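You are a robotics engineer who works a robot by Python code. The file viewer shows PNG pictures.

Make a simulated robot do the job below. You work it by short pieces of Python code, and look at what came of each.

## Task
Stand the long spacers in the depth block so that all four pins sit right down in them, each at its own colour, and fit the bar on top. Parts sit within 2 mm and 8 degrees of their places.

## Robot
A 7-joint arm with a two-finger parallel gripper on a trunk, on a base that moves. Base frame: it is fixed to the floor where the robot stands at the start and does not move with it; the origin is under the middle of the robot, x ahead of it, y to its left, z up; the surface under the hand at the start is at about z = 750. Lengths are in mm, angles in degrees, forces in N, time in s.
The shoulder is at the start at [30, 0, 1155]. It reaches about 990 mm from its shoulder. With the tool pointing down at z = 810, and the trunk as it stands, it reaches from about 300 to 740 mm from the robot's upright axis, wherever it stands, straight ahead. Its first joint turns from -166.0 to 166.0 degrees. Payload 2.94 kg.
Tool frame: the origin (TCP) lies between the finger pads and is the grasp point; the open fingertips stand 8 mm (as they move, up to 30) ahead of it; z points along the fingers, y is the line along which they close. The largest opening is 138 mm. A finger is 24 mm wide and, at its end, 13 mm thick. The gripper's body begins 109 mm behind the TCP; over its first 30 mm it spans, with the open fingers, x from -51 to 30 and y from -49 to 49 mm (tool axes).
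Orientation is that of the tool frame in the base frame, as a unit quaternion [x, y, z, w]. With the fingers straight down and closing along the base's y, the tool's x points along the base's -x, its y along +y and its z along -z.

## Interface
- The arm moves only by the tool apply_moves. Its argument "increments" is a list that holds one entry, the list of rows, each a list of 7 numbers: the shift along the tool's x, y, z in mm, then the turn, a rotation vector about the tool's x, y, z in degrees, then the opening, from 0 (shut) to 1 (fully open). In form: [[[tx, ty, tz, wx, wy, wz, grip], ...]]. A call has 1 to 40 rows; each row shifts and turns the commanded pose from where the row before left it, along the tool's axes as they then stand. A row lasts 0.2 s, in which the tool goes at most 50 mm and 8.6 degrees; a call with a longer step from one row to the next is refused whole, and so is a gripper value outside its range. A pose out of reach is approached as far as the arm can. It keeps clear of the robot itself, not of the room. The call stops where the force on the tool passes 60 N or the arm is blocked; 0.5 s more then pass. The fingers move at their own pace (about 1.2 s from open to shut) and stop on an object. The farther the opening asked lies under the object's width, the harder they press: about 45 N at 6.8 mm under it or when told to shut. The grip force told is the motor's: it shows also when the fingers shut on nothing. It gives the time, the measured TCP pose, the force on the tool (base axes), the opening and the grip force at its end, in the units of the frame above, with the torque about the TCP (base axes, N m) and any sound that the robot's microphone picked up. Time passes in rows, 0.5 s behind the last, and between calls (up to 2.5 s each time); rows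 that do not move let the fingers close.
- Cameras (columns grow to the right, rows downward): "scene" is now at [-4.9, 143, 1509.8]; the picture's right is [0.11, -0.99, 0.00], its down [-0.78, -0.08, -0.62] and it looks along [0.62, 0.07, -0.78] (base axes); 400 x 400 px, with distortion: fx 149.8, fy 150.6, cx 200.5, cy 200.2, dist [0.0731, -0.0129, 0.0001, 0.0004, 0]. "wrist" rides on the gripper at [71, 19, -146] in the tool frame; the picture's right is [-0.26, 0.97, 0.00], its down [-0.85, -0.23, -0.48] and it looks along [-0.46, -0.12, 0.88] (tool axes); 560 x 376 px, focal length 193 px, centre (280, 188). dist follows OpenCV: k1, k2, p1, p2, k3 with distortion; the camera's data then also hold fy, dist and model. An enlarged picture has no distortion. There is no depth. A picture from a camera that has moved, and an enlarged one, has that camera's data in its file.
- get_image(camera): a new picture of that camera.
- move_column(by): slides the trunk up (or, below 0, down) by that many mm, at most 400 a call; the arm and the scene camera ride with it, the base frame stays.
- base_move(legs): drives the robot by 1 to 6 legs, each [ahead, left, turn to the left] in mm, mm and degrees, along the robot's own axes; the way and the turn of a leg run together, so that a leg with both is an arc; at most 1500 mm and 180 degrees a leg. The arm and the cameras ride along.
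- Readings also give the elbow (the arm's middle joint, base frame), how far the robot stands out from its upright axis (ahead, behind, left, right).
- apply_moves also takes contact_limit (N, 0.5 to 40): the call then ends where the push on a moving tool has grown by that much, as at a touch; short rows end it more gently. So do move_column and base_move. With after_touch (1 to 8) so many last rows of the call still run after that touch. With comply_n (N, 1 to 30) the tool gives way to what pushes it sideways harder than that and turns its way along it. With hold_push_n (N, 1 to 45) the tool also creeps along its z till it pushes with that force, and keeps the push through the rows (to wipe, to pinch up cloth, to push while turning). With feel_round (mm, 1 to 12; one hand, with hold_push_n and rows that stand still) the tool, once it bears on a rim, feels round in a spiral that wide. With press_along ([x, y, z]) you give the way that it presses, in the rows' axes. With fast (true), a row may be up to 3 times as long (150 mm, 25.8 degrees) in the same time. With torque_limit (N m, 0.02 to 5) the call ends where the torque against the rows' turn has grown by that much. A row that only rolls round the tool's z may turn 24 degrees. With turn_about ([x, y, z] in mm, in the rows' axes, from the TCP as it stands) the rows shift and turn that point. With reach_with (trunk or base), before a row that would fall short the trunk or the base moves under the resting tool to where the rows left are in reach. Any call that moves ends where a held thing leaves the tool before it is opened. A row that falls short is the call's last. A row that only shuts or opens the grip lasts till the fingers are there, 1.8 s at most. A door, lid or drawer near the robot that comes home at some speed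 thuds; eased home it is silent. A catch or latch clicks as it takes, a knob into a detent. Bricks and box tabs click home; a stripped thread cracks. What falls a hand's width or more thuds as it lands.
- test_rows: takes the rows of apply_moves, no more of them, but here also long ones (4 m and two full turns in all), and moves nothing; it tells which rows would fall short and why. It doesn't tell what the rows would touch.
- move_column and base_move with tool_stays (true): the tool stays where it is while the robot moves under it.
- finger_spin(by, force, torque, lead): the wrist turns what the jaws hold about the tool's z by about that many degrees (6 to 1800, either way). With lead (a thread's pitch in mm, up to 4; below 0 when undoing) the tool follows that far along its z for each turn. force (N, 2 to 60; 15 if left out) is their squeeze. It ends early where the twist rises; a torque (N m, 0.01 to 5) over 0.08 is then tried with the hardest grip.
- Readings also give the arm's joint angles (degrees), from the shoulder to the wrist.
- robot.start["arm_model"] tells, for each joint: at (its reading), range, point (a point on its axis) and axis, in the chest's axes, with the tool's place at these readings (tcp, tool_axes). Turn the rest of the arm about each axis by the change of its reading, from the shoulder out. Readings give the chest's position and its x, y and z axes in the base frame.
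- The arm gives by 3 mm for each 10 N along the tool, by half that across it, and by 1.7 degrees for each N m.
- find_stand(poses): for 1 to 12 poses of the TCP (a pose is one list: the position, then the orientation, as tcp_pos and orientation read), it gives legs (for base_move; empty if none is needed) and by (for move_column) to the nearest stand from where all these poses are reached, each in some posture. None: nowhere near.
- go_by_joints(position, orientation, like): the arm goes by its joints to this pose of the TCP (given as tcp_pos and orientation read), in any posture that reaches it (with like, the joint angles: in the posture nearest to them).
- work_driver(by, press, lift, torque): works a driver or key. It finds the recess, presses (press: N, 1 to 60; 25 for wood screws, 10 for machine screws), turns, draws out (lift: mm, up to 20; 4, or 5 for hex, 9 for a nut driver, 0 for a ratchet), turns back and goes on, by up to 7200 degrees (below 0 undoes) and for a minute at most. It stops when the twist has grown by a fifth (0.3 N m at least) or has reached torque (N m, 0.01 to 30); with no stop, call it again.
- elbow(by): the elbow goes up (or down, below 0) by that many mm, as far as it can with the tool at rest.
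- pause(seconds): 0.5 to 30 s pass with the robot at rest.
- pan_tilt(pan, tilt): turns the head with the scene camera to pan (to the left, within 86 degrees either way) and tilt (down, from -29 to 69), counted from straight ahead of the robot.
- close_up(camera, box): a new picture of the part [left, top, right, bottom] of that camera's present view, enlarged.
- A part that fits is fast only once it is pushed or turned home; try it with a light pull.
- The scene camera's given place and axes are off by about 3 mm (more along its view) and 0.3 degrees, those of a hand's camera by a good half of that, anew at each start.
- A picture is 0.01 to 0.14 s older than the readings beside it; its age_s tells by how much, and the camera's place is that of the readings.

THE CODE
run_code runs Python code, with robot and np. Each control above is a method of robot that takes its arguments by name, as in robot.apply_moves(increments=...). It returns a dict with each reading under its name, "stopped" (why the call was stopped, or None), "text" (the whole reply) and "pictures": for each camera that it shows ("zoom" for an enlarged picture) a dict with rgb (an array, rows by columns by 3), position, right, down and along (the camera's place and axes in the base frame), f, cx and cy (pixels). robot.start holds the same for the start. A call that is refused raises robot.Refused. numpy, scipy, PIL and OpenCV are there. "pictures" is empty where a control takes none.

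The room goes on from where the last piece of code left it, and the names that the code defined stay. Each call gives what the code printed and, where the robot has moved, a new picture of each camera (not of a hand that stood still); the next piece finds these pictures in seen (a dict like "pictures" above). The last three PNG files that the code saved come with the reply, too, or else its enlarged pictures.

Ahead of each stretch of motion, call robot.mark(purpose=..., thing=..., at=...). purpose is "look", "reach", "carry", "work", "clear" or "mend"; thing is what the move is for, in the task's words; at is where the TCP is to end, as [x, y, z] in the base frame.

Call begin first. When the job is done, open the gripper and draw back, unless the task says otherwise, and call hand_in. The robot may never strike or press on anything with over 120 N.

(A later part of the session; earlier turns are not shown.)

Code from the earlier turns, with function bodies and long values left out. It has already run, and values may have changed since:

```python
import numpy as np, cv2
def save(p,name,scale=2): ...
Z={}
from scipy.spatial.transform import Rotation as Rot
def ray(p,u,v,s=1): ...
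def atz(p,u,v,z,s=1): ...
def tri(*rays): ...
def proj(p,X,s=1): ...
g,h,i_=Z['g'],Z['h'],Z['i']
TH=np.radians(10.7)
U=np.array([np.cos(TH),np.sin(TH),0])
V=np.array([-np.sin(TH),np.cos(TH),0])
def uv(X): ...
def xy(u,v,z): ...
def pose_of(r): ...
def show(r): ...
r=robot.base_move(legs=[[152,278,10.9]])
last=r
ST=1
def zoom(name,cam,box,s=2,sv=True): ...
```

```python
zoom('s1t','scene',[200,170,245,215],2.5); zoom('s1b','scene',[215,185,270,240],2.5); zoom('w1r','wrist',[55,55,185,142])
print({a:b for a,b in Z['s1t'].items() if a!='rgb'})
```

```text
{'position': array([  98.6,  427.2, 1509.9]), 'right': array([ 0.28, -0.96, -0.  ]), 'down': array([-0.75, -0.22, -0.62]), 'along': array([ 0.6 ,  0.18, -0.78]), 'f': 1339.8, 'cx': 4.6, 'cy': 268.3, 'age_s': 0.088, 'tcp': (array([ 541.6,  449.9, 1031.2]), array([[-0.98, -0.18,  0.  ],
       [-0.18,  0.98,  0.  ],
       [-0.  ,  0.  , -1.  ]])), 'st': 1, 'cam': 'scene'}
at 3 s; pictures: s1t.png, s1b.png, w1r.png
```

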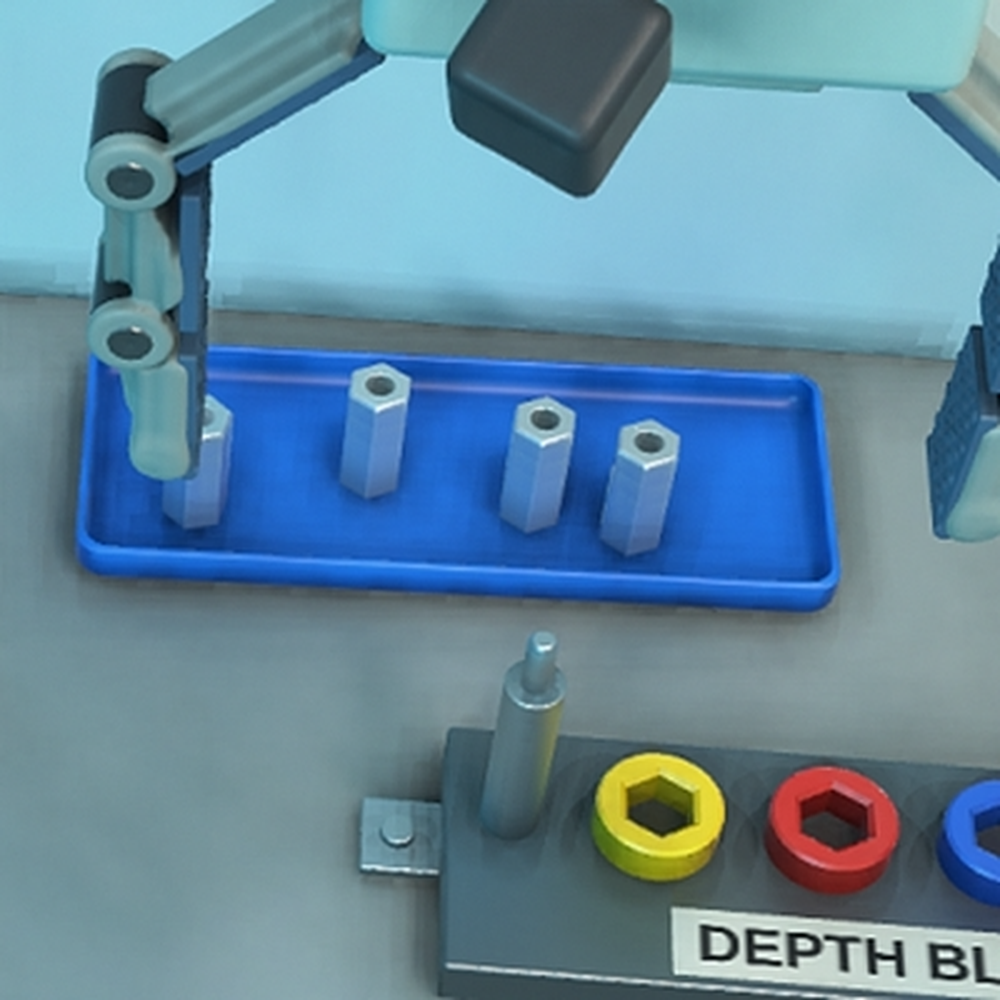

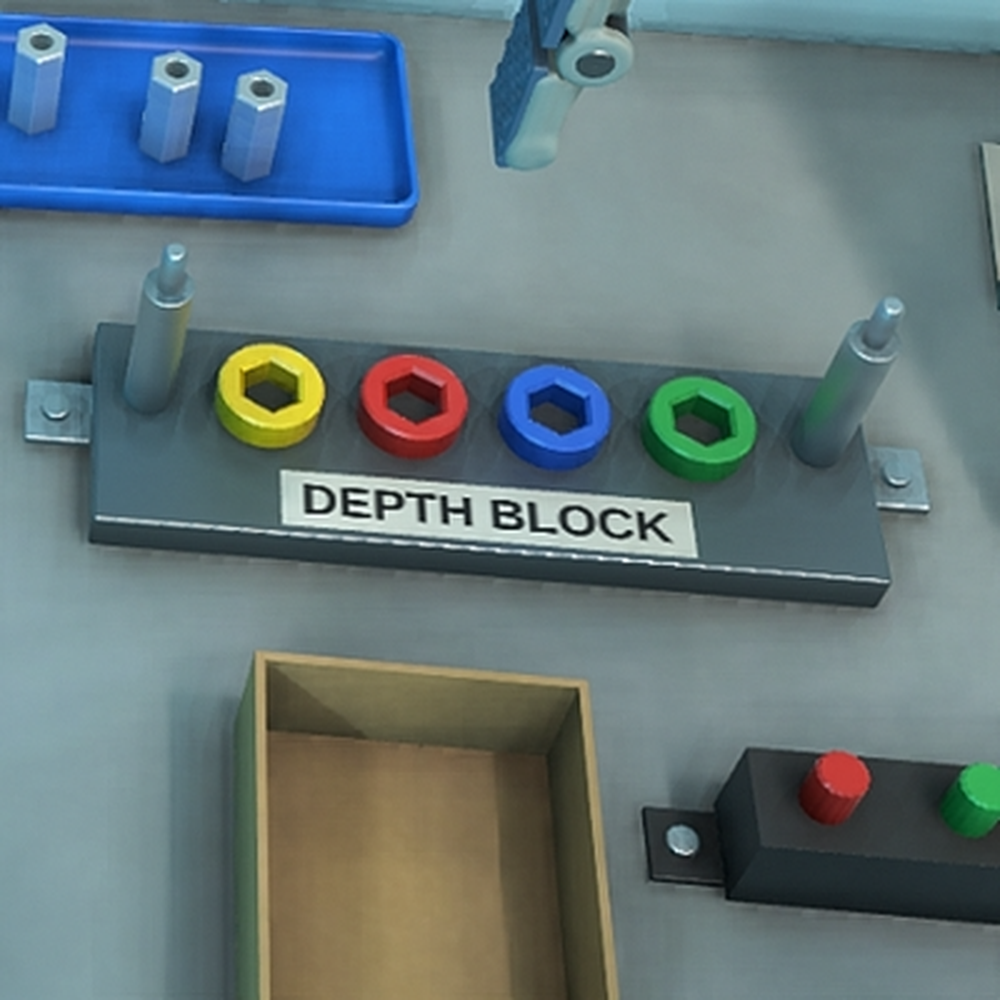

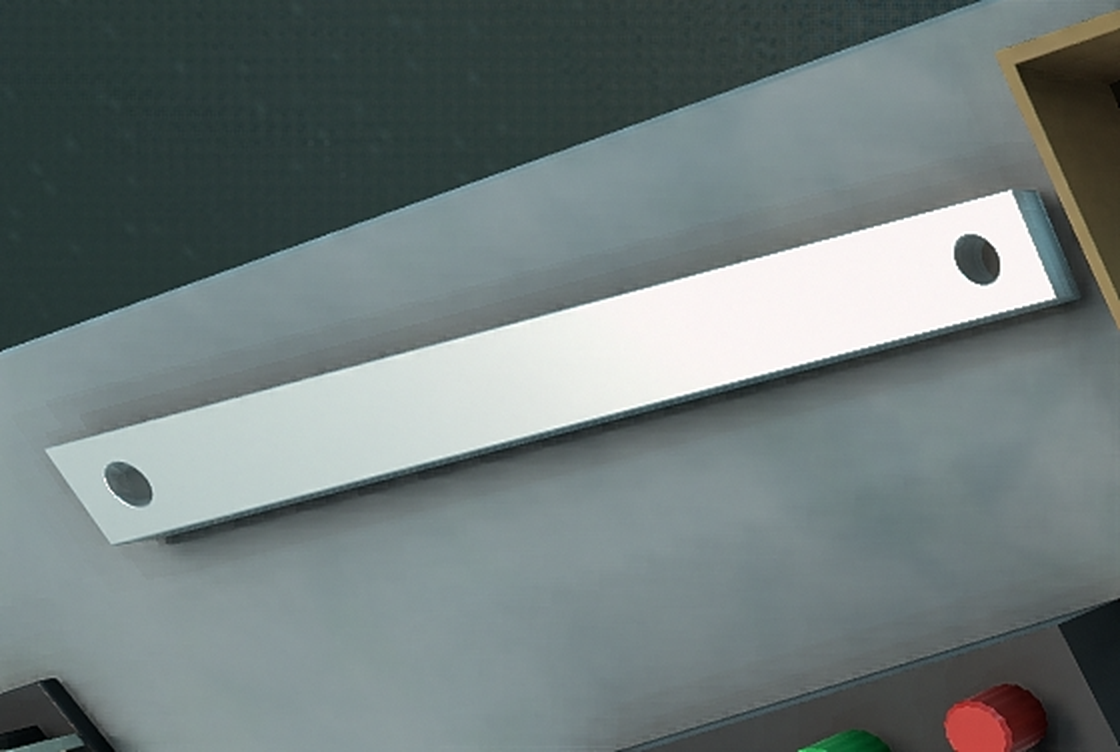

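```python
print(last['tcp_pos'],last['orientation'],type(last['tcp_pos']))
def camR(p): return np.stack([p['right'],p['down'],p['along']],1)
for k in ('d','w1t'):
    p=Z[k]; t,R=p['tcp']; print(k,R.T@(p['position']-t)); print(np.round(R.T@camR(p),4).tolist())
OBS={}
def ob(pic,s,**kw):
    for n,(u,v) in kw.items(): OBS.setdefault(n,{})[pic]=((u+.5)/s-.5,(v+.5)/s-.5)
ob('c',2.5,barL=(153,632),barR=(832,615),bc1=(110,605),bc2=(109,663),bc3=(871,587),bc4=(879,646),pG=(348,316),pY=(469,309),pB=(590,302),pR=(226,325),rbR=(673,383),rbL=(135,417),rk1=(639,294),rk2=(653,368),rk3=(166,324),rk4=(171,399))
ob('d',2,barL=(814,149),barR=(154,421),bc1=(867,166),bc2=(853,94),bc3=(132,465),bc4=(103,407),pG=(715,547),pY=(593,599),pB=(474,647),rbR=(373,623),rk1=(431,685),rk2=(397,608))
ob('w1r',2,barL=(977,259),barR=(128,484),bc1=(1056,298),bc2=(1012,189),bc3=(113,544),bc4=(46,448))
ob('w1p',2,pR=(711,359),pG=(509,418),pY=(311,476),pB=(120,532),rbL=(989,251),rk1=(152,609),rk2=(40,453),rk3=(902,391),rk4=(816,220))
ob('b',2.5,tR=(833,187),tL=(65,229),kY=(241,380),kR=(398,370),kB=(552,361),kG=(706,352),bl1=(905,487),bl2=(51,541),lb1=(256,466),lb2=(699,439),lb3=(701,492),lb4=(254,521),bbR=(932,389),bbL=(24,442))
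ob('e',2,tR=(256,531),tL=(895,314),kG=(283,402),bl1=(113,343),bl2=(757,97),s1=(1033,391),s2=(892,467),lb1=(599,213),lb4=(592,170),bbR=(109,430),bbL=(779,186))
ob('a',2.5,s1=(148,287),s2=(340,235),s3=(509,247),s4=(615,255))
ob('w1t',2,s1=(914,342),s2=(684,462),s3=(452,479),s4=(310,486),tL=(336,88))
ob('w1b',2,tL=(898,429),kY=(725,334),kR=(533,381),kB=(348,427),kG=(164,472),bl2=(905,53),lb1=(679,220),lb2=(149,359),lb3=(109,278),lb4=(650,135),bbL=(1012,226))
ob('s1t',2.5,s2=(380,386),s3=(545,419),s4=(649,442),tL=(542,640))
ob('s1b',2.5,tL=(174,251),tR=(891,305),kY=(271,385),kR=(414,396),kB=(556,407),kG=(701,419),bl1=(890,581),bl2=(95,517),lb1=(281,470),lb2=(692,502),lb3=(698,558),lb4=(281,524),bbL=(55,406),bbR=(898,474),pR=(842,771),rbL=(682,840),rk3=(747,748),rk4=(762,848))
from scipy.optimize import least_squares
def corr(p,mount,stn):
    R=camR(p); u_,s_,vt=np.linalg.svd(R); R=u_@vt
    q=dict(p); pos=np.array(p['position'])+R@mount[:3]+stn[:3]
    R2=Rot.from_rotvec(np.radians(stn[3:])).as_matrix()@R@Rot.from_rotvec(np.radians(mount[3:6])).as_matrix()
    q['position']=pos; q['right'],q['down'],q['along']=R2.T
    return q
def BA(sig_st=(0.5,0.05),verbose=True,sig0=(2,0.15)):
    names=[n for n in OBS if len(OBS[n])>=2]
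    X0=np.array([tri(*[ray(Z[k],*uv_) for k,uv_ in OBS[n].items()])[0] for n in names])
    keys=sorted({(Z[k]['st'],Z[k]['cam']) for n in names for k in OBS[n]})
    pics=sorted({k for n in names for k in OBS[n]})
    idx={k:[j for j,n in enumerate(names) if k in OBS[n]] for k in pics}
    UV={k:np.array([OBS[names[j]][k] for j in idx[k]]) for k in pics}
    def unpack(x):
        m={'wrist':x[:6],'scene':x[6:12]}; b0=x[12:18]
        S={k:x[18+6*j:24+6*j] for j,k in enumerate(keys)}
        return m,b0,S,x[18+6*len(keys):].reshape(-1,3)
    def cam(k,m,b0,S):
        p=Z[k]; q=corr(p,m[p['cam']],S[(p['st'],p['cam'])])
        if p['st']==0:
            Rb=Rot.from_rotvec(np.radians(b0[3:])).as_matrix()
            q['position']=Rb@q['position']+b0[:3]
            for a_ in ('right','down','along'): q[a_]=Rb@q[a_]
        return q
    def res(x,split=False):
        m,b0,S,X=unpack(x); out=[]; d={}
        for k in pics:
            e_=proj(cam(k,m,b0,S),X[idx[k]])-UV[k]; d[k]=e_; out.append(e_.ravel()/0.6)
        if split: return d
        out+= [m['wrist'][:3]/1.5,m['wrist'][3:]/0.2,m['scene'][:3]/3,m['scene'][3:]/0.3,b0[:2]/sig0[0],b0[2:3]/0.3,b0[3:5]/0.03,b0[5:]/sig0[1]]
        for k in keys: out+=[S[k][:3]/sig_st[0],S[k][3:]/sig_st[1]]
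        return np.concatenate(out)
    x0=np.concatenate([np.zeros(18+6*len(keys)),X0.ravel()])
    s=least_squares(res,x0,loss='soft_l1',f_scale=2.0)
    m,b0,S,X=unpack(s.x); P=dict(zip(names,X))
    C={k:cam(k,m,b0,S) for k in Z if (Z[k]['st'],Z[k]['cam']) in S}
    if verbose:
        print('mount',m,'base0',b0); 
        for k in keys: print(k,S[k])
        d=res(s.x,True)
        for k in pics:
            e_=np.linalg.norm(d[k],axis=1); print(k,'rms %.2f'%np.sqrt((e_**2).mean()),[(names[j],round(float(x),1)) for j,x in zip(idx[k],e_) if x>1.5])
    return P,m,S,C
P,MNT,STN,C=BA()
for n in P: print(n,P[n],uv(P[n]))
```

```text
[541.6, 449.9, 1031.2] [-0.088, 0.996, 0.0, 0.0] <class 'list'>
d [  71.32   16.97 -144.69]
[[-0.2608, -0.8475, -0.4623], [0.9654, -0.2312, -0.1205], [-0.0049, -0.4776, 0.8785]]
w1t [  71.98   19.02 -143.9 ]
[[-0.2604, -0.8499, -0.4582], [0.9655, -0.2286, -0.1251], [0.0015, -0.4749, 0.8801]]
mount {'wrist': array([-0.08,  0.51, -1.05, -0.14,  0.09, -0.12]), 'scene': array([ 0.54,  2.29,  5.2 , -0.24,  0.07,  0.17])} base0 [-1.93 -1.87  0.04 -0.    0.    0.01]
(0, 'scene') [ 0.19  0.03 -0.01 -0.01 -0.01 -0.  ]
(0, 'wrist') [-0.31 -0.14  0.12 -0.02  0.04  0.01]
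(1, 'scene') [-0.16 -0.07 -0.12  0.01  0.02 -0.  ]
(1, 'wrist') [ 0.27  0.18  0.    0.03 -0.04 -0.  ]
a rms 0.39 []
b rms 0.56 []
c rms 0.43 []
d rms 0.42 []
e rms 0.75 [('kG', 1.6)]
s1b rms 0.47 []
s1t rms 0.45 []
w1b rms 0.40 []
w1p rms 0.21 []
w1r rms 0.12 []
w1t rms 0.26 []
barL [452.14 242.7  758.21] [489.34 154.54 758.21]
barR [480.64  26.99 758.78] [477.29 -62.72 758.78]
bc1 [461.1  257.7  758.25] [500.92 167.61 758.25]
bc2 [439.7  254.99 757.83] [479.39 168.92 757.83]
bc3 [493.17  14.75 758.26] [487.33 -77.07 758.26]
bc4 [471.56  12.13 758.22] [465.61 -75.63 758.22]
pG [553.35 190.43 799.92] [579.08  84.38 799.92]
pY [560.55 151.01 800.34] [578.84  44.31 800.34]
pB [567.83 111.35 799.95] [578.63   3.99 799.95]
pR [546.16 230.16 800.36] [579.4  124.76 800.36]
rbR [575.88  79.01 749.89] [580.54 -29.28 749.89]
rbL [540.49 261.9  751.91] [579.72 157.   751.91]
rk1 [587.73  94.37 782.88] [595.04 -16.4  782.88]
rk2 [555.96  89.22 783.62] [562.86 -15.55 783.62]
rk3 [558.63 252.19 781.97] [595.74 144.09 781.97]
rk4 [527.54 246.2  781.19] [564.08 143.98 781.19]
tR [689.32 233.17 838.58] [720.63 101.13 838.58]
tL [648.77 446.91 839.62] [720.47 318.68 839.62]
kY [655.92 408.01 774.38] [720.27 279.13 774.38]
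kR [664.21 362.46 774.49] [719.96 232.83 774.49]
kB [672.62 317.43 774.33] [719.86 187.03 774.33]
kG [680.98 271.67 774.53] [719.58 140.51 774.53]
bl1 [643.72 207.73 762.25] [671.1   84.6  762.25]
bl2 [597.57 453.48 762.5 ] [671.38 334.65 762.5 ]
lb1 [631.61 399.61 763.72] [694.82 275.39 763.72]
lb2 [656.32 270.63 762.98] [695.16 144.06 762.98]
lb3 [634.95 267.1  763.5 ] [673.5  144.57 763.5 ]
lb4 [611.51 395.78 762.67] [674.36 275.36 762.67]
bbR [693.85 204.05 752.9 ] [719.67  71.68 752.9 ]
bbL [643.6  475.31 753.68] [720.66 347.55 753.68]
s1 [742.79 557.75 791.78] [833.43 410.14 791.78]
s2 [769.38 511.08 791.58] [850.89 359.35 791.58]
s3 [769.35 462.61 791.94] [841.87 311.72 791.94]
s4 [769.21 432.63 791.46] [836.16 282.29 791.46]
at 3 s; pictures: none, as the robot has not moved
```

```python
zoom('s1s','scene',[235,145,280,190],2.5); zoom('w1s','wrist',[190,215,370,336]); zoom('s1h','scene',[195,120,275,200],2.5)
```

```text
at 3 s; pictures: s1s.png, w1s.png, s1h.png
```

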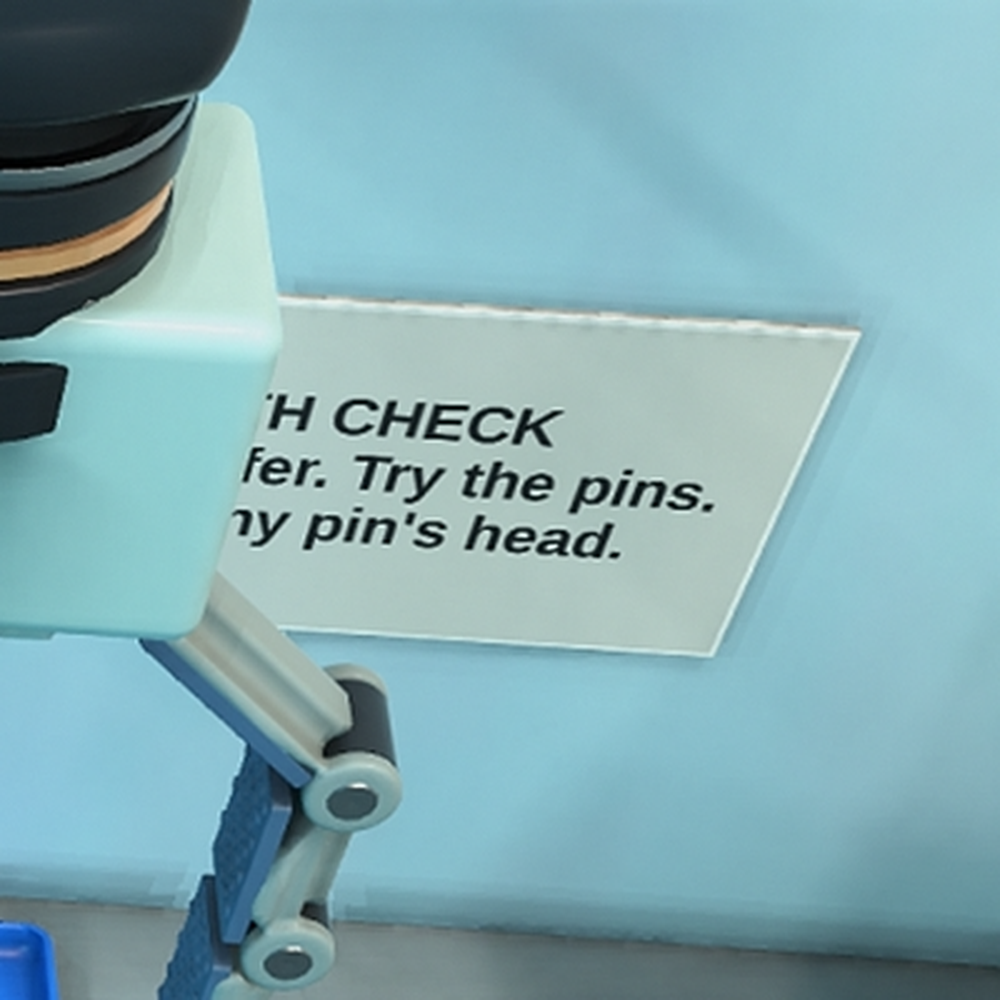

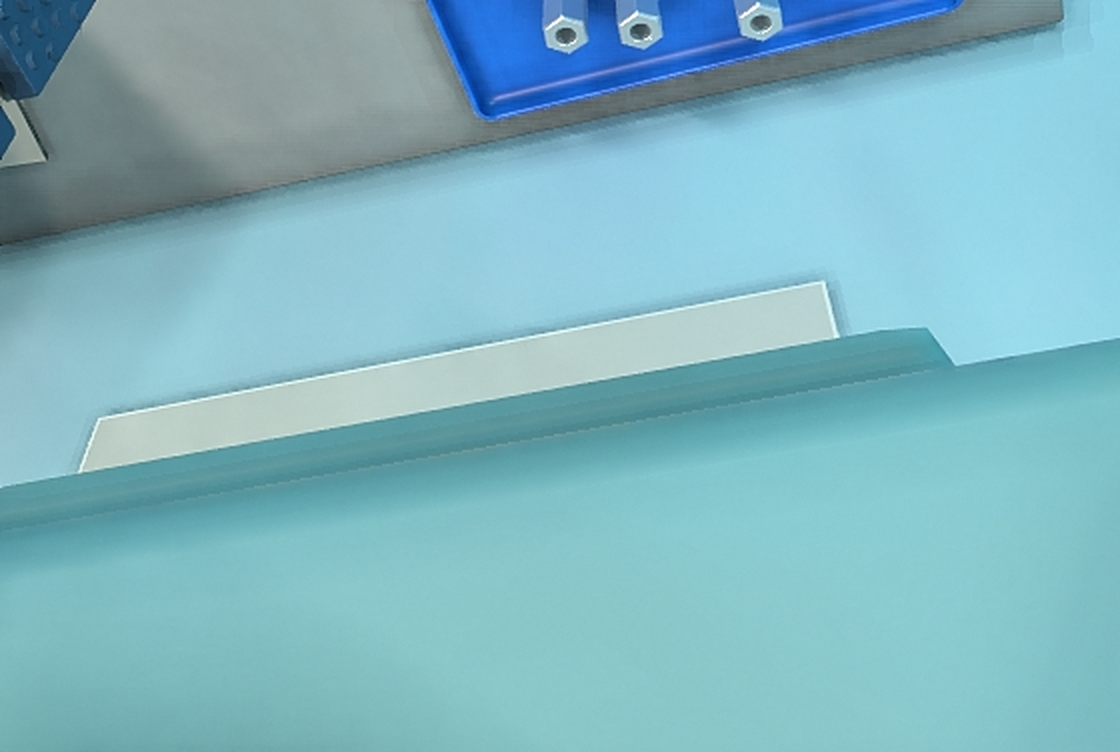

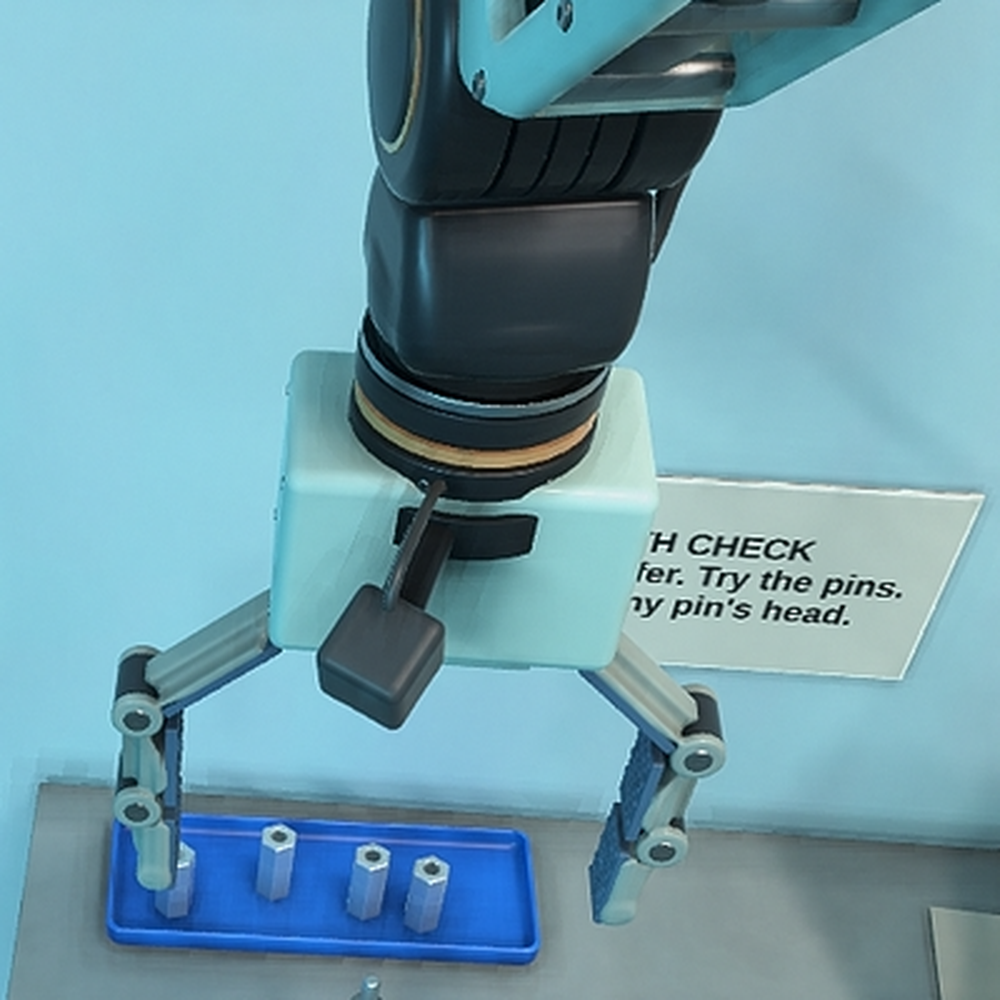

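```python
ob('j',2.5,sgL=(661,452)); ob('k',2,sgL=(818,495),tbk=(887,222)); ob('j',2.5,tbk=(371,728)); ob('w1s',2,sgL=(825,281),sgR=(98,417),tbk=(1063,20)); ob('s1s',2.5,sgR=(713,657)); ob('h',2,sgR=(90,220)); ob('s1h',2.5,tbk=(39,784))
P,MNT,STN,C=BA()
for n in ('sgL','sgR','tbk','s1','s2','s3','s4'): print(n,uv(P[n]))
# tool-frame geometry
t1,R1=pose_of(last)
def cam_in_tool(p,ref):
    # p: wrist picture; returns it placed at the pose of ref's camera
    q=dict(p)
    for a_ in ('position','right','down','along'): q[a_]=ref[a_]
    return q
e1=cam_in_tool(Z['e'],C['w1t']); l1=cam_in_tool(Z['l'],C['w1t'])
for n,(ra,rb) in dict(k1p=(ray(C['s1t'],130,181,2.5),ray(e1,687,288,2)),k2p=(ray(C['s1t'],129,343,2.5),ray(e1,392,120,2)),k1m=(ray(C['s1s'],352,801,2.5),ray(l1,352,424,2)),k2m=(ray(C['s1s'],288,962,2.5),ray(l1,551,210,2))).items():
    X,er=tri(ra,rb); print(n,R1.T@(X-t1),er)
for n,pts in dict(s4=[(302,445),(349,461),(353,503),(316,520),(271,502),(264,470)],s3=[(446,437),(489,455),(495,495),(458,513),(414,496),(408,461)],s2=[(677,421),(720,437),(726,478),(688,496),(645,478),(639,444)],s1=[(919,298),(958,318),(955,361),(910,379),(870,360),(873,320)]).items():
    Q=np.array([uv(atz(C['w1t'],u_,v_,791,2)) for u_,v_ in pts])[:,:2]; c_=Q.mean(0); ang=np.degrees(np.arctan2(*(Q-c_).T[::-1]))
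    print(n,c_,np.linalg.norm(Q-c_,axis=1),(ang+30)%60-30)
print('bore',np.linalg.norm(atz(C['w1t'],664,462,791.7,2)-atz(C['w1t'],705,462,791.7,2)))
print('pin head',np.linalg.norm(atz(C['w1p'],668,357,800,2)-atz(C['w1p'],754,361,800,2)))
```

```text
mount {'wrist': array([-0.17,  0.67, -1.06, -0.14,  0.09, -0.13]), 'scene': array([-0.03,  2.88,  5.27, -0.2 ,  0.12,  0.16])} base0 [-1.67 -1.84  0.04 -0.01  0.01  0.02]
(0, 'scene') [ 0.16  0.01 -0.02 -0.01 -0.01 -0.  ]
(0, 'wrist') [-0.26 -0.11  0.13 -0.04  0.05  0.01]
(1, 'scene') [-0.14 -0.03 -0.12  0.01  0.02 -0.  ]
(1, 'wrist') [ 0.25  0.14  0.01  0.05 -0.06 -0.  ]
a rms 0.33 []
b rms 0.55 []
c rms 0.43 []
d rms 0.44 []
e rms 0.73 []
h rms 0.47 []
j rms 0.53 []
k rms 1.76 [('tbk', 2.5)]
s1b rms 0.47 []
s1h rms 0.57 []
s1s rms 0.29 []
s1t rms 0.49 []
w1b rms 0.40 []
w1p rms 0.22 []
w1r rms 0.13 []
w1s rms 0.43 []
w1t rms 0.30 []
sgL [923.52 359.62 859.09]
sgR [924.26  57.56 857.95]
tbk [921.64 489.72 746.66]
s1 [833.93 410.14 791.36]
s2 [851.35 359.26 791.27]
s3 [842.38 311.57 791.63]
s4 [836.62 282.13 791.21]
k1p [ 14.05  80.21 -69.5 ] [0.3, 0.3]
k2p [ 13.6   79.31 -29.1 ] [0.0, 0.0]
k1m [ 12.19 -88.43 -67.9 ] [0.4, 0.4]
k2m [ 12.57 -87.15 -28.  ] [0.5, 0.5]
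s4 [836.11 282.26] [10.22 10.23 10.6   9.78  9.42 10.14] [ -6.99  -9.96 -14.42  -6.9  -14.48  -6.3 ]
s3 [842.26 311.62] [10.35  9.45 10.52  9.86  9.36 10.1 ] [ -7.16  -9.3  -13.43  -5.91 -11.87  -8.97]
s2 [850.82 359.2 ] [10.04  9.32 10.73  9.87  8.97 10.17] [ -4.45  -7.46 -12.85  -4.25 -12.2   -8.31]
s1 [833.63 410.24] [10.08  9.72 10.44  9.77  9.76 10.11] [-13.74 -12.82 -15.93 -13.18 -14.44 -13.66]
bore 8.565259034129367
pin head 14.869309158982748
at 3 s; pictures: none, as the robot has not moved
```

```python
from scipy.interpolate import PchipInterpolator
def Rtool(phi):
    a_=np.radians(phi)+TH; x=np.array([np.cos(a_),np.sin(a_),0]); z=np.array([0,0,-1.]); return np.stack([x,np.cross(z,x),z],1)
CMD=dict(p=uv(last['tcp_pos']),phi=180+10.25-10.7,g=1.0)   # table coordinates u,v,z
def rows_from(samples,cmd):
    rows=[]; p=cmd['p'].copy(); phi=cmd['phi']
    for q,ph,g in samples:
        d_=Rtool(phi).T@(xy(*q)-xy(*p))
        rows.append([*map(float,d_),0.,0.,float(-(ph-phi)),float(np.clip(g,0,1))]); p=np.array(q,float); phi=ph
    return rows
def plan(wps,cmd=None,vmax=42,wmax=7.5,acc=14,blend=25,gspan=(0,1)):
    """wps: list of (u,v,z,phi,width mm); corners are rounded; speed ramps up and down"""
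    cmd=cmd or CMD
    W=np.array([[*cmd['p'],cmd['phi'],cmd['g']*138]]+[list(w) for w in wps],float)
    def dist(a_,b_): return max(np.linalg.norm(a_[:3]-b_[:3]),abs(a_[3]-b_[3])*vmax/wmax,1e-6)
    pts=[W[0]]
    for j in range(1,len(W)-1):
        la,lb=dist(W[j-1],W[j]),dist(W[j],W[j+1])
        bl=blend[j-1] if hasattr(blend,'__len__') else blend
        A=W[j]+(W[j-1]-W[j])*min(bl/la,0.5); B=W[j]+(W[j+1]-W[j])*min(bl/lb,0.5)
        for t in np.linspace(0,1,21): pts.append((1-t)**2*A+2*t*(1-t)*W[j]+t*t*B)
    pts.append(W[-1]); pts=np.array(pts)
    s=np.r_[0,np.cumsum([dist(pts[j],pts[j+1]) for j in range(len(pts)-1)])]; L=s[-1]
    n=1
    while True:
        st=np.array([min(vmax,acc*(j+0.6),acc*0.8*(n-j-0.5)) for j in range(n)])
        if st.sum()>=L: break
        n+=1
    ss=np.cumsum(st*L/st.sum())
    out=np.stack([np.interp(ss,s,pts[:,j]) for j in range(5)],1)
    return [(o[:3],o[3],o[4]/138) for o in out]
HIST=[]
def run(samples,test=False,**kw):
    global last,ST
    rows=rows_from(samples,CMD)
    if test: return robot.test_rows(increments=[rows])['text']
    r=robot.apply_moves(increments=[rows],**kw); last=r; ST+=1
    CMD['p']=np.array(samples[-1][0],float); CMD['phi']=samples[-1][1]; CMD['g']=samples[-1][2]
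    t,R=pose_of(r); ph=(np.degrees(np.arctan2(R[1,0],R[0,0])-TH))%360
    HIST.append(dict(st=ST,cmd=dict(CMD),r=r))
    for k,p in r['pictures'].items(): p['tcp']=(t,R); p['st']=ST; p['cam']=k; Z[f'full_{k}{ST}']=p
    print('ST',ST,'rows',len(rows),'stopped',r['stopped'],'| cmd',CMD['p'],round(CMD['phi'],1),'| read',uv(t),round(ph,1),'tilt',np.degrees(uv(R[:,2])[:2]),'| F',r['wrist_force'],'T',r['wrist_torque'],'w',r['width'],'grip',r['finger_force'])
    extra=[l for l in r['text'].split('\n') if not l.startswith(('clock','tcp_pos','orientation','wrist_force','wrist_torque','width','finger_force','elbow','trunk','robot x','stands','chest','head'))]
    print(extra)
    return r
def mark(purpose,thing,q): robot.mark(purpose=purpose,thing=thing,at=[round(float(x),1) for x in xy(*q[:3])])
for n in ('pR','pG','pY','pB'): print(n,uv(P[n]))
pr=uv(P['pR'])
S_=plan([(pr[0],pr[1],925,180,40),(pr[0],pr[1],855,180,28)],blend=60)
print(run(S_,test=True))
for tgt in [(851,359,800,171),(834,410,800,166),(842,311,800,231),(855,320,940,180),(720,140,810,240),(483,46,780,262),(483,46,780,98)]:
    print(tgt,run([(np.array(tgt[:3]),tgt[3],0.2)],test=True))
```

```text
pR [579.59 124.6  800.36]
pG [579.29  84.25 799.98]
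pY [579.06  44.2  800.42]
pB [578.86   3.89 800.04]
every row is in reach
(851, 359, 800, 171) every row is in reach
(834, 410, 800, 166) every row is in reach
(842, 311, 800, 231) every row is in reach
(855, 320, 940, 180) every row is in reach
(720, 140, 810, 240) every row is in reach
(483, 46, 780, 262) every row is in reach
(483, 46, 780, 98) every row is in reach
at 3 s; pictures: scene, wrist
```

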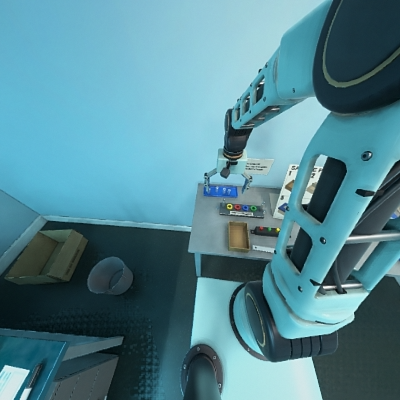

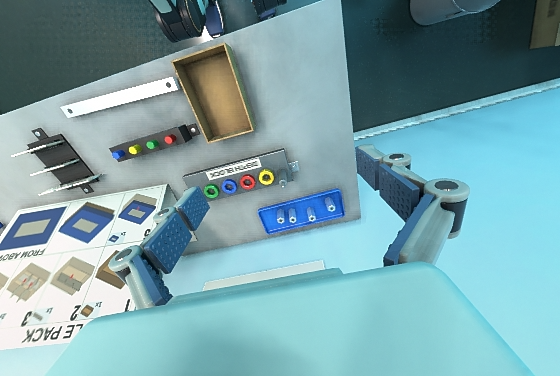

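```python
tgt=(pr[0],pr[1]+2,850,180,28)
mark('reach','red pin',tgt)
r=run(plan([(pr[0],pr[1]+2,925,180,40),tgt],blend=60))
def zoom_at(name,cam,q,w=94,s=2,sv=True):
    p=last['pictures'][cam] if cam in last.get('pictures',{}) else seen[cam]
    u_,v_=proj(p,xy(*q))
    if cam=='scene':
        X=xy(*q)-p['position']; xn=np.array([X@p['right'],X@p['down']])/(X@p['along']); r2=xn@xn; k=1+p['dist'][0]*r2+p['dist'][1]*r2*r2
        u_,v_=xn[0]*k*p['f']+p['cx'],xn[1]*k*p['fy']+p['cy']; hh=w; W_,H_=400,400
    else: hh=w*376/560; W_,H_=560,376
    l=np.clip(u_-w/2,0,W_-w); t=np.clip(v_-hh/2,0,H_-hh)
    return zoom(name,cam,[round(l),round(t),round(l+w),round(t+hh)],s,sv)
zoom_at('w2a','wrist',(pr[0],pr[1],812),94); zoom_at('w2b','wrist',(pr[0],pr[1]-30,812),220); zoom_at('s2a','scene',(pr[0],pr[1],830),50,2.5)
```

```text
ST 2 rows 11 stopped None | cmd [579.59 126.6  850.  ] 180.0 | read [579.77 127.06 851.7 ] 180.1 tilt [-0.1   0.12] | F [-0.9, -0.4, 0.3] T [-0.02, 0.0, 0.04] w 28.4 grip 0.0
['joint angles: [15.2, 34.0, -4.6, 123.9, 7.1, 22.5, -26.2]', "joints allow a turn about the tool's z of: [250.0, -210.0]"]
at 6 s; pictures: scene, wrist, w2a.png, w2b.png, s2a.png
```

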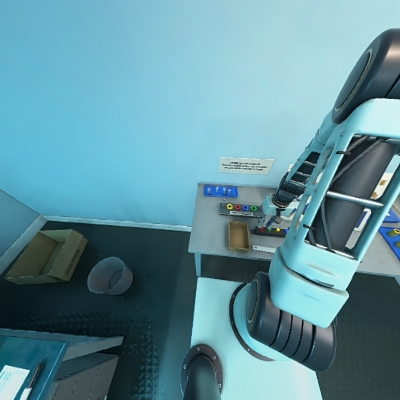

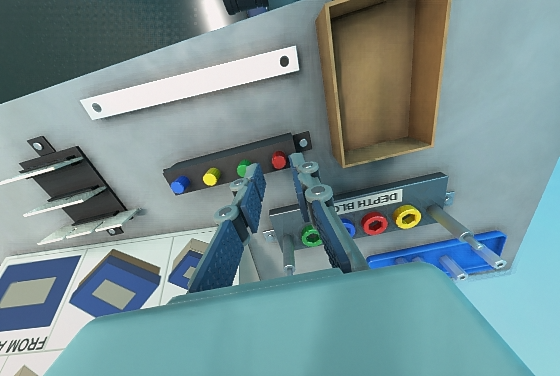

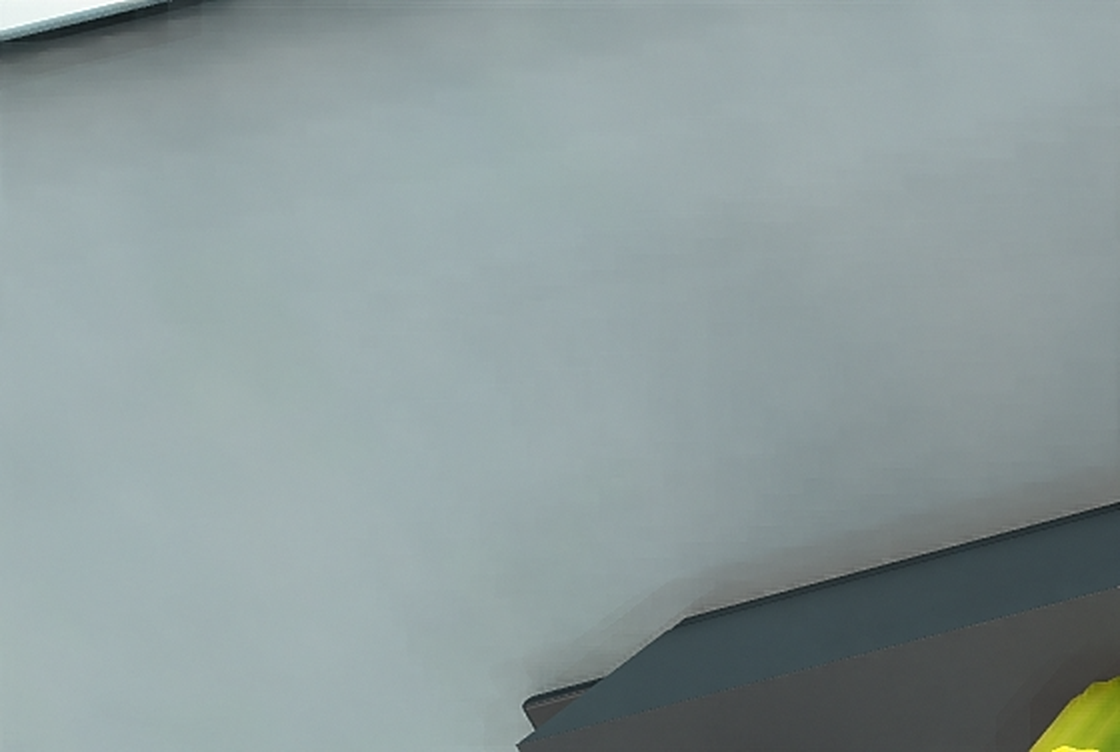

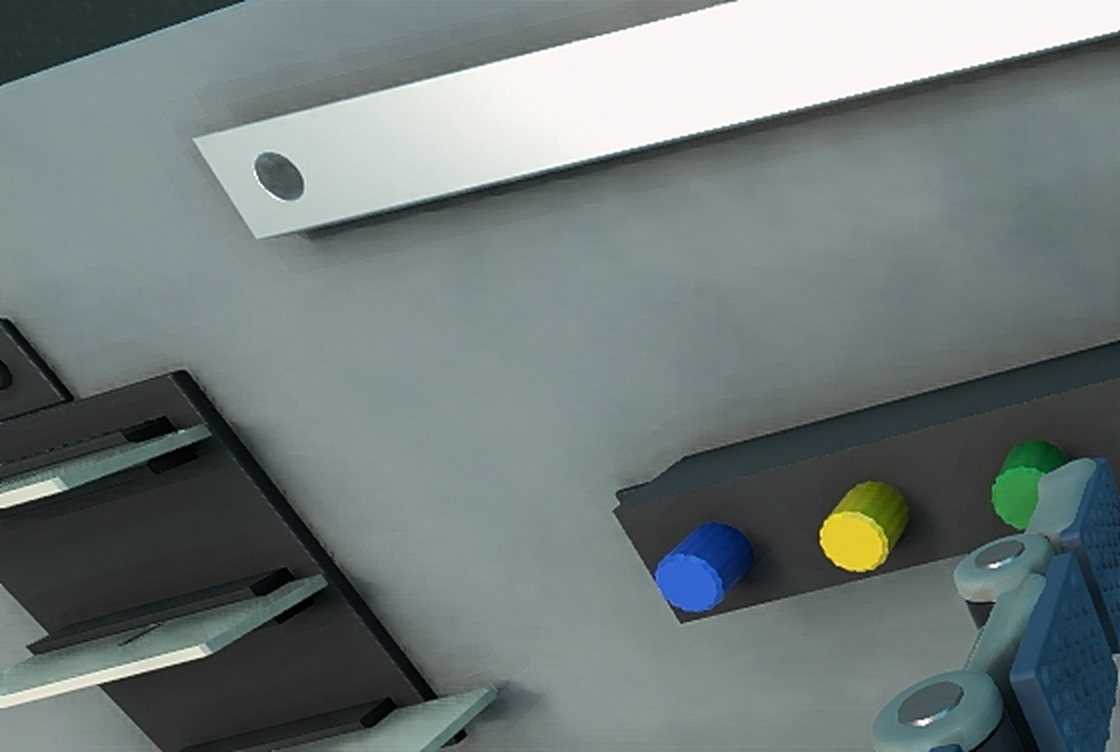

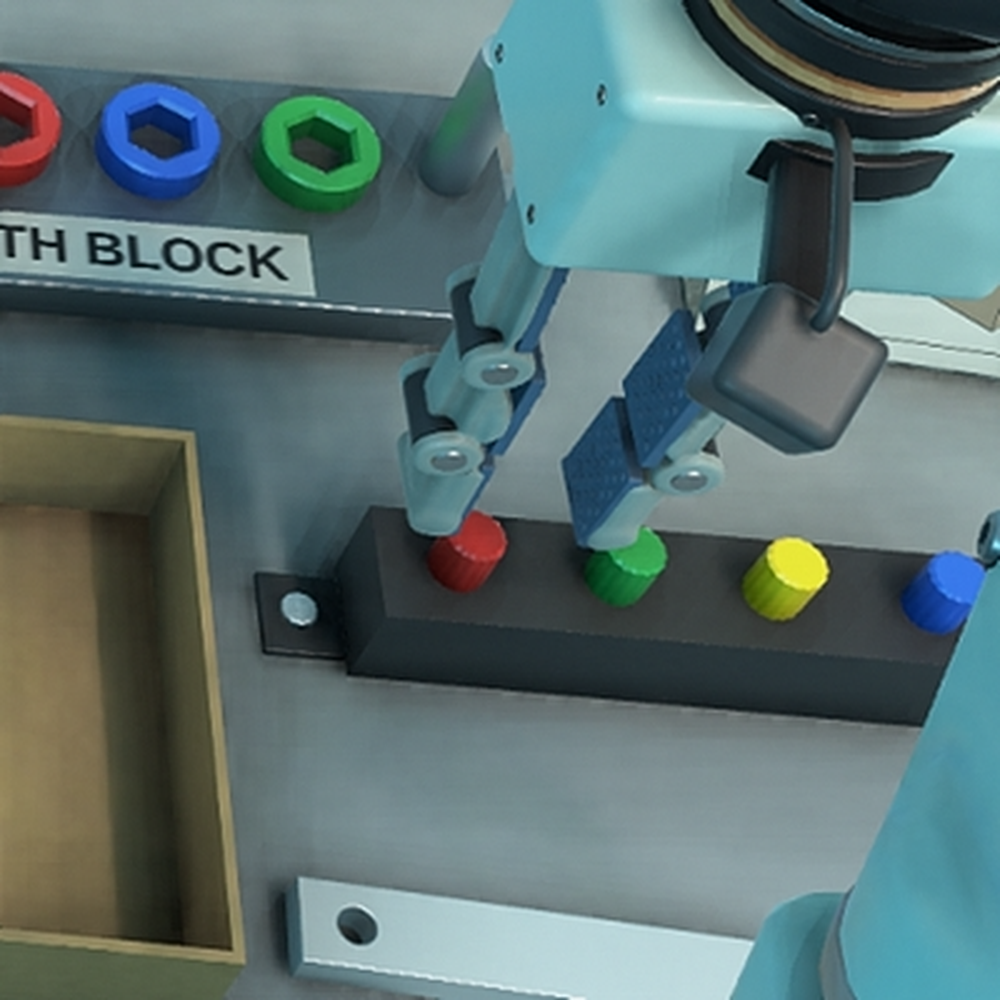

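```python
def full(cam):
    k=f'full_{cam}{ST}'
    if k not in Z:
        p=robot.get_image(camera=cam)['pictures'][cam]; p['tcp']=pose_of(last); p['st']=ST; p['cam']=cam; Z[k]=p
    return Z[k]
def zoom_at(name,cam,q,w=94,s=2,sv=True):
    p=full(cam)
    u_,v_=proj(p,xy(*q))
    if cam=='scene':
        X=xy(*q)-p['position']; xn=np.array([X@p['right'],X@p['down']])/(X@p['along']); r2=xn@xn; k=1+p['dist'][0]*r2+p['dist'][1]*r2*r2
        u_,v_=xn[0]*k*p['f']+p['cx'],xn[1]*k*p['fy']+p['cy']; hh=w; W_,H_=400,400
    else: hh=w*376/560; W_,H_=560,376
    l=np.clip(u_-w/2,0,W_-w); t=np.clip(v_-hh/2,0,H_-hh)
    return zoom(name,cam,[round(l),round(t),round(l+w),round(t+hh)],s,sv)
zoom('w2c','wrist',[232,137,326,200]); zoom('w2d','wrist',[75,25,315,186]); zoom('w2e','wrist',[270,160,520,328])
print({a:b for a,b in Z['w2c'].items() if a!='rgb'})
```

```text
{'position': array([472.6, 237.9, 995.5]), 'right': array([0.08, 1.  , 0.  ]), 'down': array([ 0.88, -0.07,  0.47]), 'along': array([ 0.47, -0.03, -0.88]), 'f': 1147.2, 'cx': 286.0, 'cy': 304.2, 'age_s': 0.09, 'tcp': (array([546.1, 232.5, 851.7]), array([[-0.98, -0.19, -0.  ],
       [-0.19,  0.98,  0.  ],
       [ 0.  ,  0.  , -1.  ]])), 'st': 2, 'cam': 'wrist'}
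at 6 s; pictures: w2c.png, w2d.png, w2e.png
```

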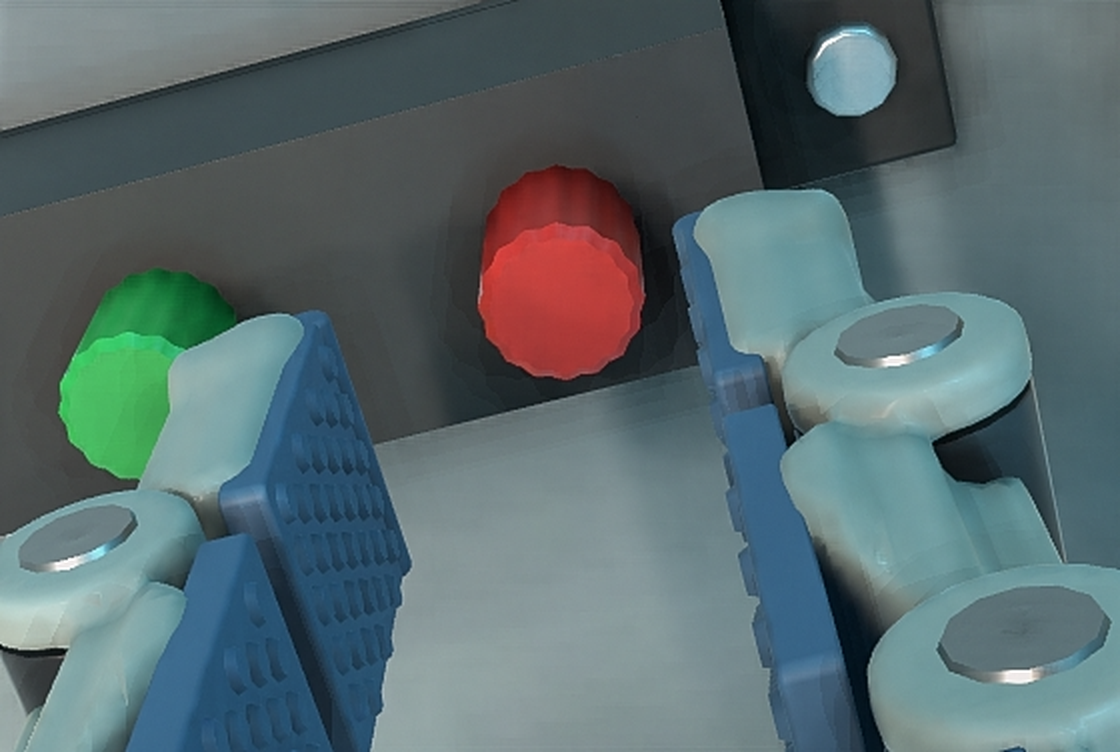

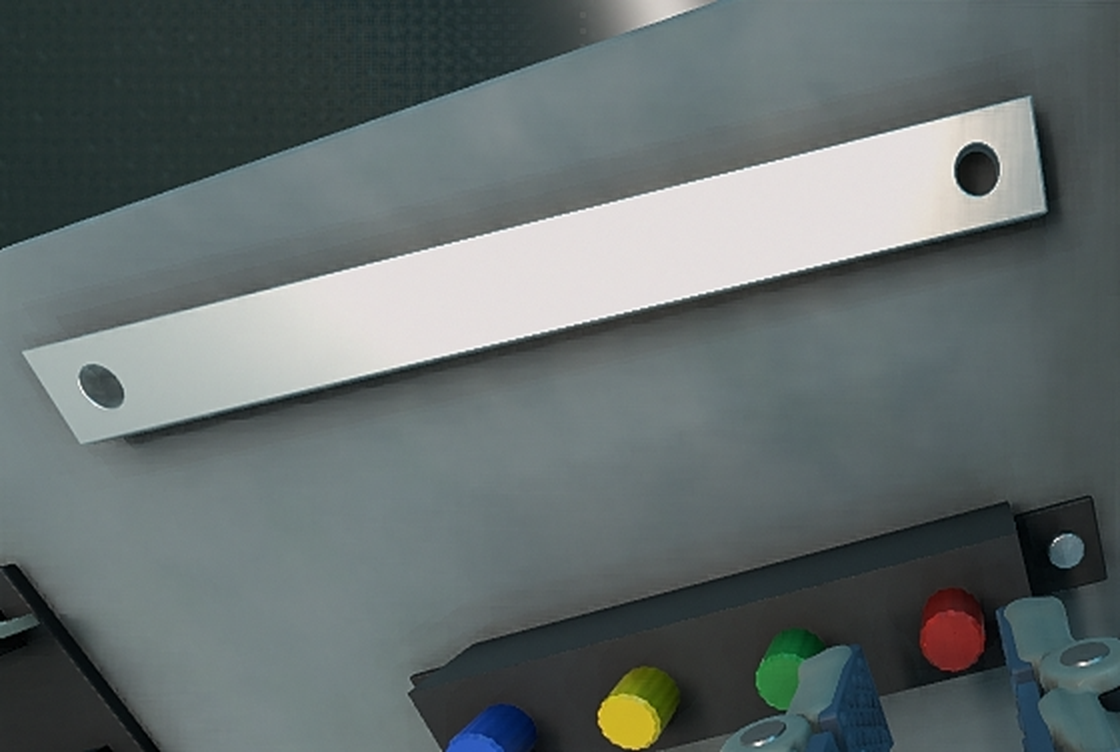

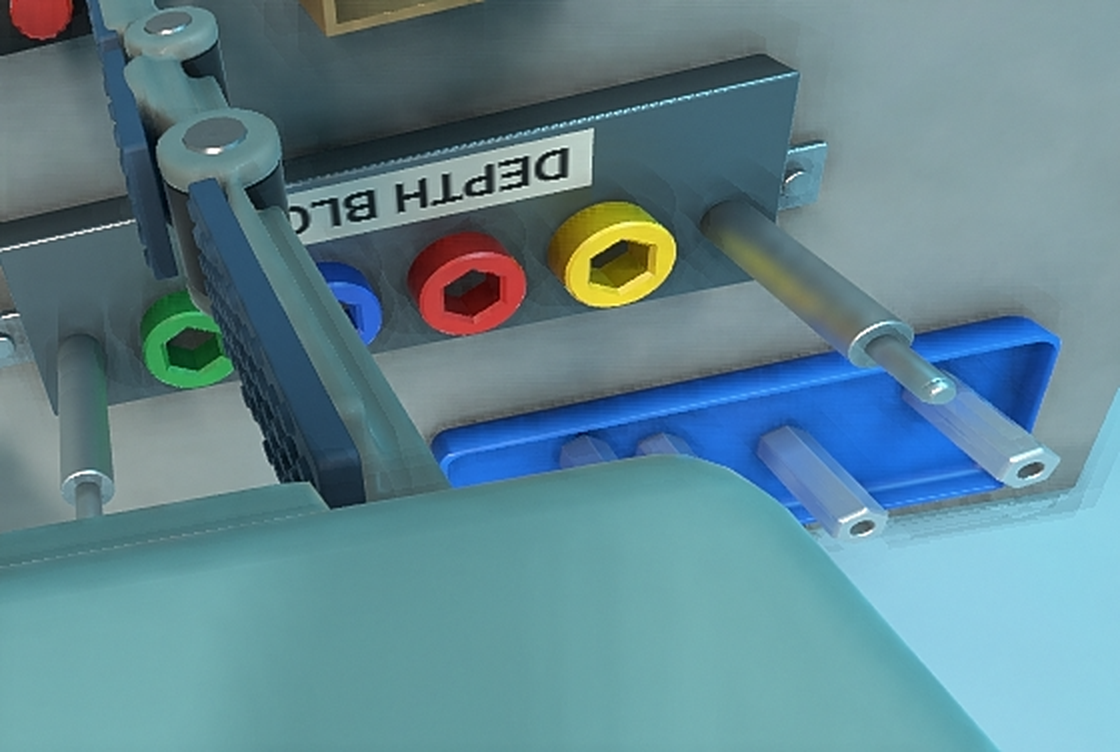

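```python
def ray(p,u,v,s=1):
    d=p['along']+p['right']*(u/s-p['cx'])/p['f']+p['down']*(v/s-p['cy'])/p.get('fy',p['f'])
    return np.array(p['position']),d/np.linalg.norm(d)
def proj(p,X,s=1):
    X=np.array(X,float)-p['position']; z=X@p['along']
    return np.stack([((X@p['right'])/z*p['f']+p['cx'])*s,((X@p['down'])/z*p.get('fy',p['f'])+p['cy'])*s],-1)
for n in OBS:
    for k in OBS[n]: OBS[n][k]=(OBS[n][k][0]+.5,OBS[n][k][1]+.5)
def ob(pic,s,**kw):
    for n,(u,v) in kw.items(): OBS.setdefault(n,{})[pic]=((u+.5)/s,(v+.5)/s)
ob('w2c',2,pR=(562,301),rbL=(852,72),k2p=(898,335),k2m=(78,538),k1p=(1024,631))
ob('w2d',2,barL=(977,169),barR=(101,386),bc1=(1046,211),bc2=(1030,96),bc3=(80,443),bc4=(23,352),pY=(628,722),rk2=(408,692))
ob('w2b',2,pB=(690,583),pY=(854,542),rk1=(681,624),rk2=(613,511),barR=(279,176),bc3=(257,238),bc4=(193,139))
ob('w2e',2,kY=(621,265),kR=(473,293),bl2=(799,72),lb1=(591,185),lb4=(594,128),tL=(939,387),s1=(1030,470),s2=(862,528))
ob('s2a',2.5,pR=(479,538),pY=(799,563),rbL=(298,608),rk3=(371,507),rk4=(387,616),kB=(161,128),kG=(320,141),lb2=(309,235),lb3=(315,296),barL=(357,925),bc1=(298,877),k2p=(447,461),k2m=(688,480),k1p=(499,374))
P,MNT,STN,C=BA()
MPOS=np.array([71,19,-146.]); 
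fw=np.array([-0.46,-0.12,0.88])
Rs=[Z[k]['tcp'][1].T@camR(Z[k]) for k in ('d','w1t','w2c')]
MROT=Rot.from_matrix(Rs).mean().as_matrix(); print(np.round(MROT,4).tolist())
for k in ('d','w1t','w2c'): print(Z[k]['tcp'][1].T@(Z[k]['position']-Z[k]['tcp'][0]))
for n in ('pR','k2p','k2m','k1p','s1','s2','tL','kY'): print(n,uv(P[n]))
print('cam',uv(C['w2c']['position']),'raw',uv(Z['w2c']['position']))
print('pad corners',[uv(atz(C['w2c'],u_,v_,822,2)) for u_,v_ in [(322,311),(411,567),(672,222)]])
```

```text
mount {'wrist': array([-0.2 ,  0.47, -1.49, -0.11,  0.11, -0.1 ]), 'scene': array([-0.07,  3.11,  8.2 , -0.15,  0.1 ,  0.13])} base0 [-0.98  0.22  0.01 -0.02  0.01  0.02]
(0, 'scene') [ 0.23  0.08 -0.01 -0.   -0.02 -0.01]
(0, 'wrist') [-0.3  -0.06  0.04 -0.06  0.07  0.02]
(1, 'scene') [-0.22 -0.01  0.    0.01  0.01  0.  ]
(1, 'wrist') [ 0.25  0.37  0.12  0.02 -0.06  0.02]
(2, 'scene') [ 0.03 -0.1  -0.15 -0.01  0.02  0.01]
(2, 'wrist') [ 0.01 -0.26 -0.01  0.05 -0.01 -0.03]
a rms 0.39 []
b rms 0.58 []
c rms 0.42 []
d rms 0.48 []
e rms 0.74 []
h rms 0.56 []
j rms 0.55 []
k rms 1.75 [('tbk', 2.5)]
s1b rms 0.46 []
s1h rms 0.57 []
s1s rms 0.39 []
s1t rms 0.52 []
s2a rms 0.59 [('pR', 1.5)]
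w1b rms 0.50 []
w1p rms 0.35 []
w1r rms 0.30 []
w1s rms 0.32 []
w1t rms 0.37 []
w2b rms 0.44 []
w2c rms 0.16 []
w2d rms 0.35 []
w2e rms 0.98 [('tL', 2.5)]
[[-0.2607, -0.849, -0.4596], [0.9654, -0.2299, -0.123], [-0.0012, -0.4758, 0.8796]]
[  71.32   16.97 -144.69]
[  71.98   19.02 -143.9 ]
[  71.45   19.37 -143.63]
pR [579.02 126.57 803.01]
k2p [566.82 152.41 858.01]
k2m [566.29  96.46 859.36]
k1p [566.11 153.36 899.34]
s1 [832.21 410.43 793.79]
s2 [849.48 359.81 793.82]
tL [719.73 319.31 841.22]
kY [719.23 280.02 777.26]
cam [508.19 145.64 997.03] raw [508.55 146.02 995.5 ]
pad corners [array([567.82, 109.46, 822.  ]), array([592.02, 109.66, 822.  ]), array([567.87, 138.62, 822.  ])]
at 6 s; pictures: none, as the robot has not moved
```

```python
tgt=(CMD['p'][0]-0.6,CMD['p'][1]+2.3,CMD['p'][2]-34,180,26)
mark('reach','red pin',tgt)
S_=plan([(tgt[0],tgt[1],tgt[2]+20,180,27),tgt],blend=8)
S_+=[(np.array(tgt[:3]),180,9.5/138)]
r=run(S_)
zoom('w3c','wrist',[232,137,326,200]); zoom_at('s3a','scene',(579,126,800),36,2.5)
```

```text
ST 3 rows 5 stopped None | cmd [578.99 128.9  816.  ] 180 | read [578.28 129.38 815.6 ] 180.1 tilt [-0.22  0.14] | F [0.4, 1.1, -0.1] T [0.04, 0.01, -0.03] w 14.8 grip 26.5
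['joint angles: [15.9, 39.4, -3.5, 123.4, 7.7, 17.6, -26.5]', "joints allow a turn about the tool's z of: [250.0, -210.0]"]
at 8 s; pictures: scene, wrist, w3c.png, s3a.png
```

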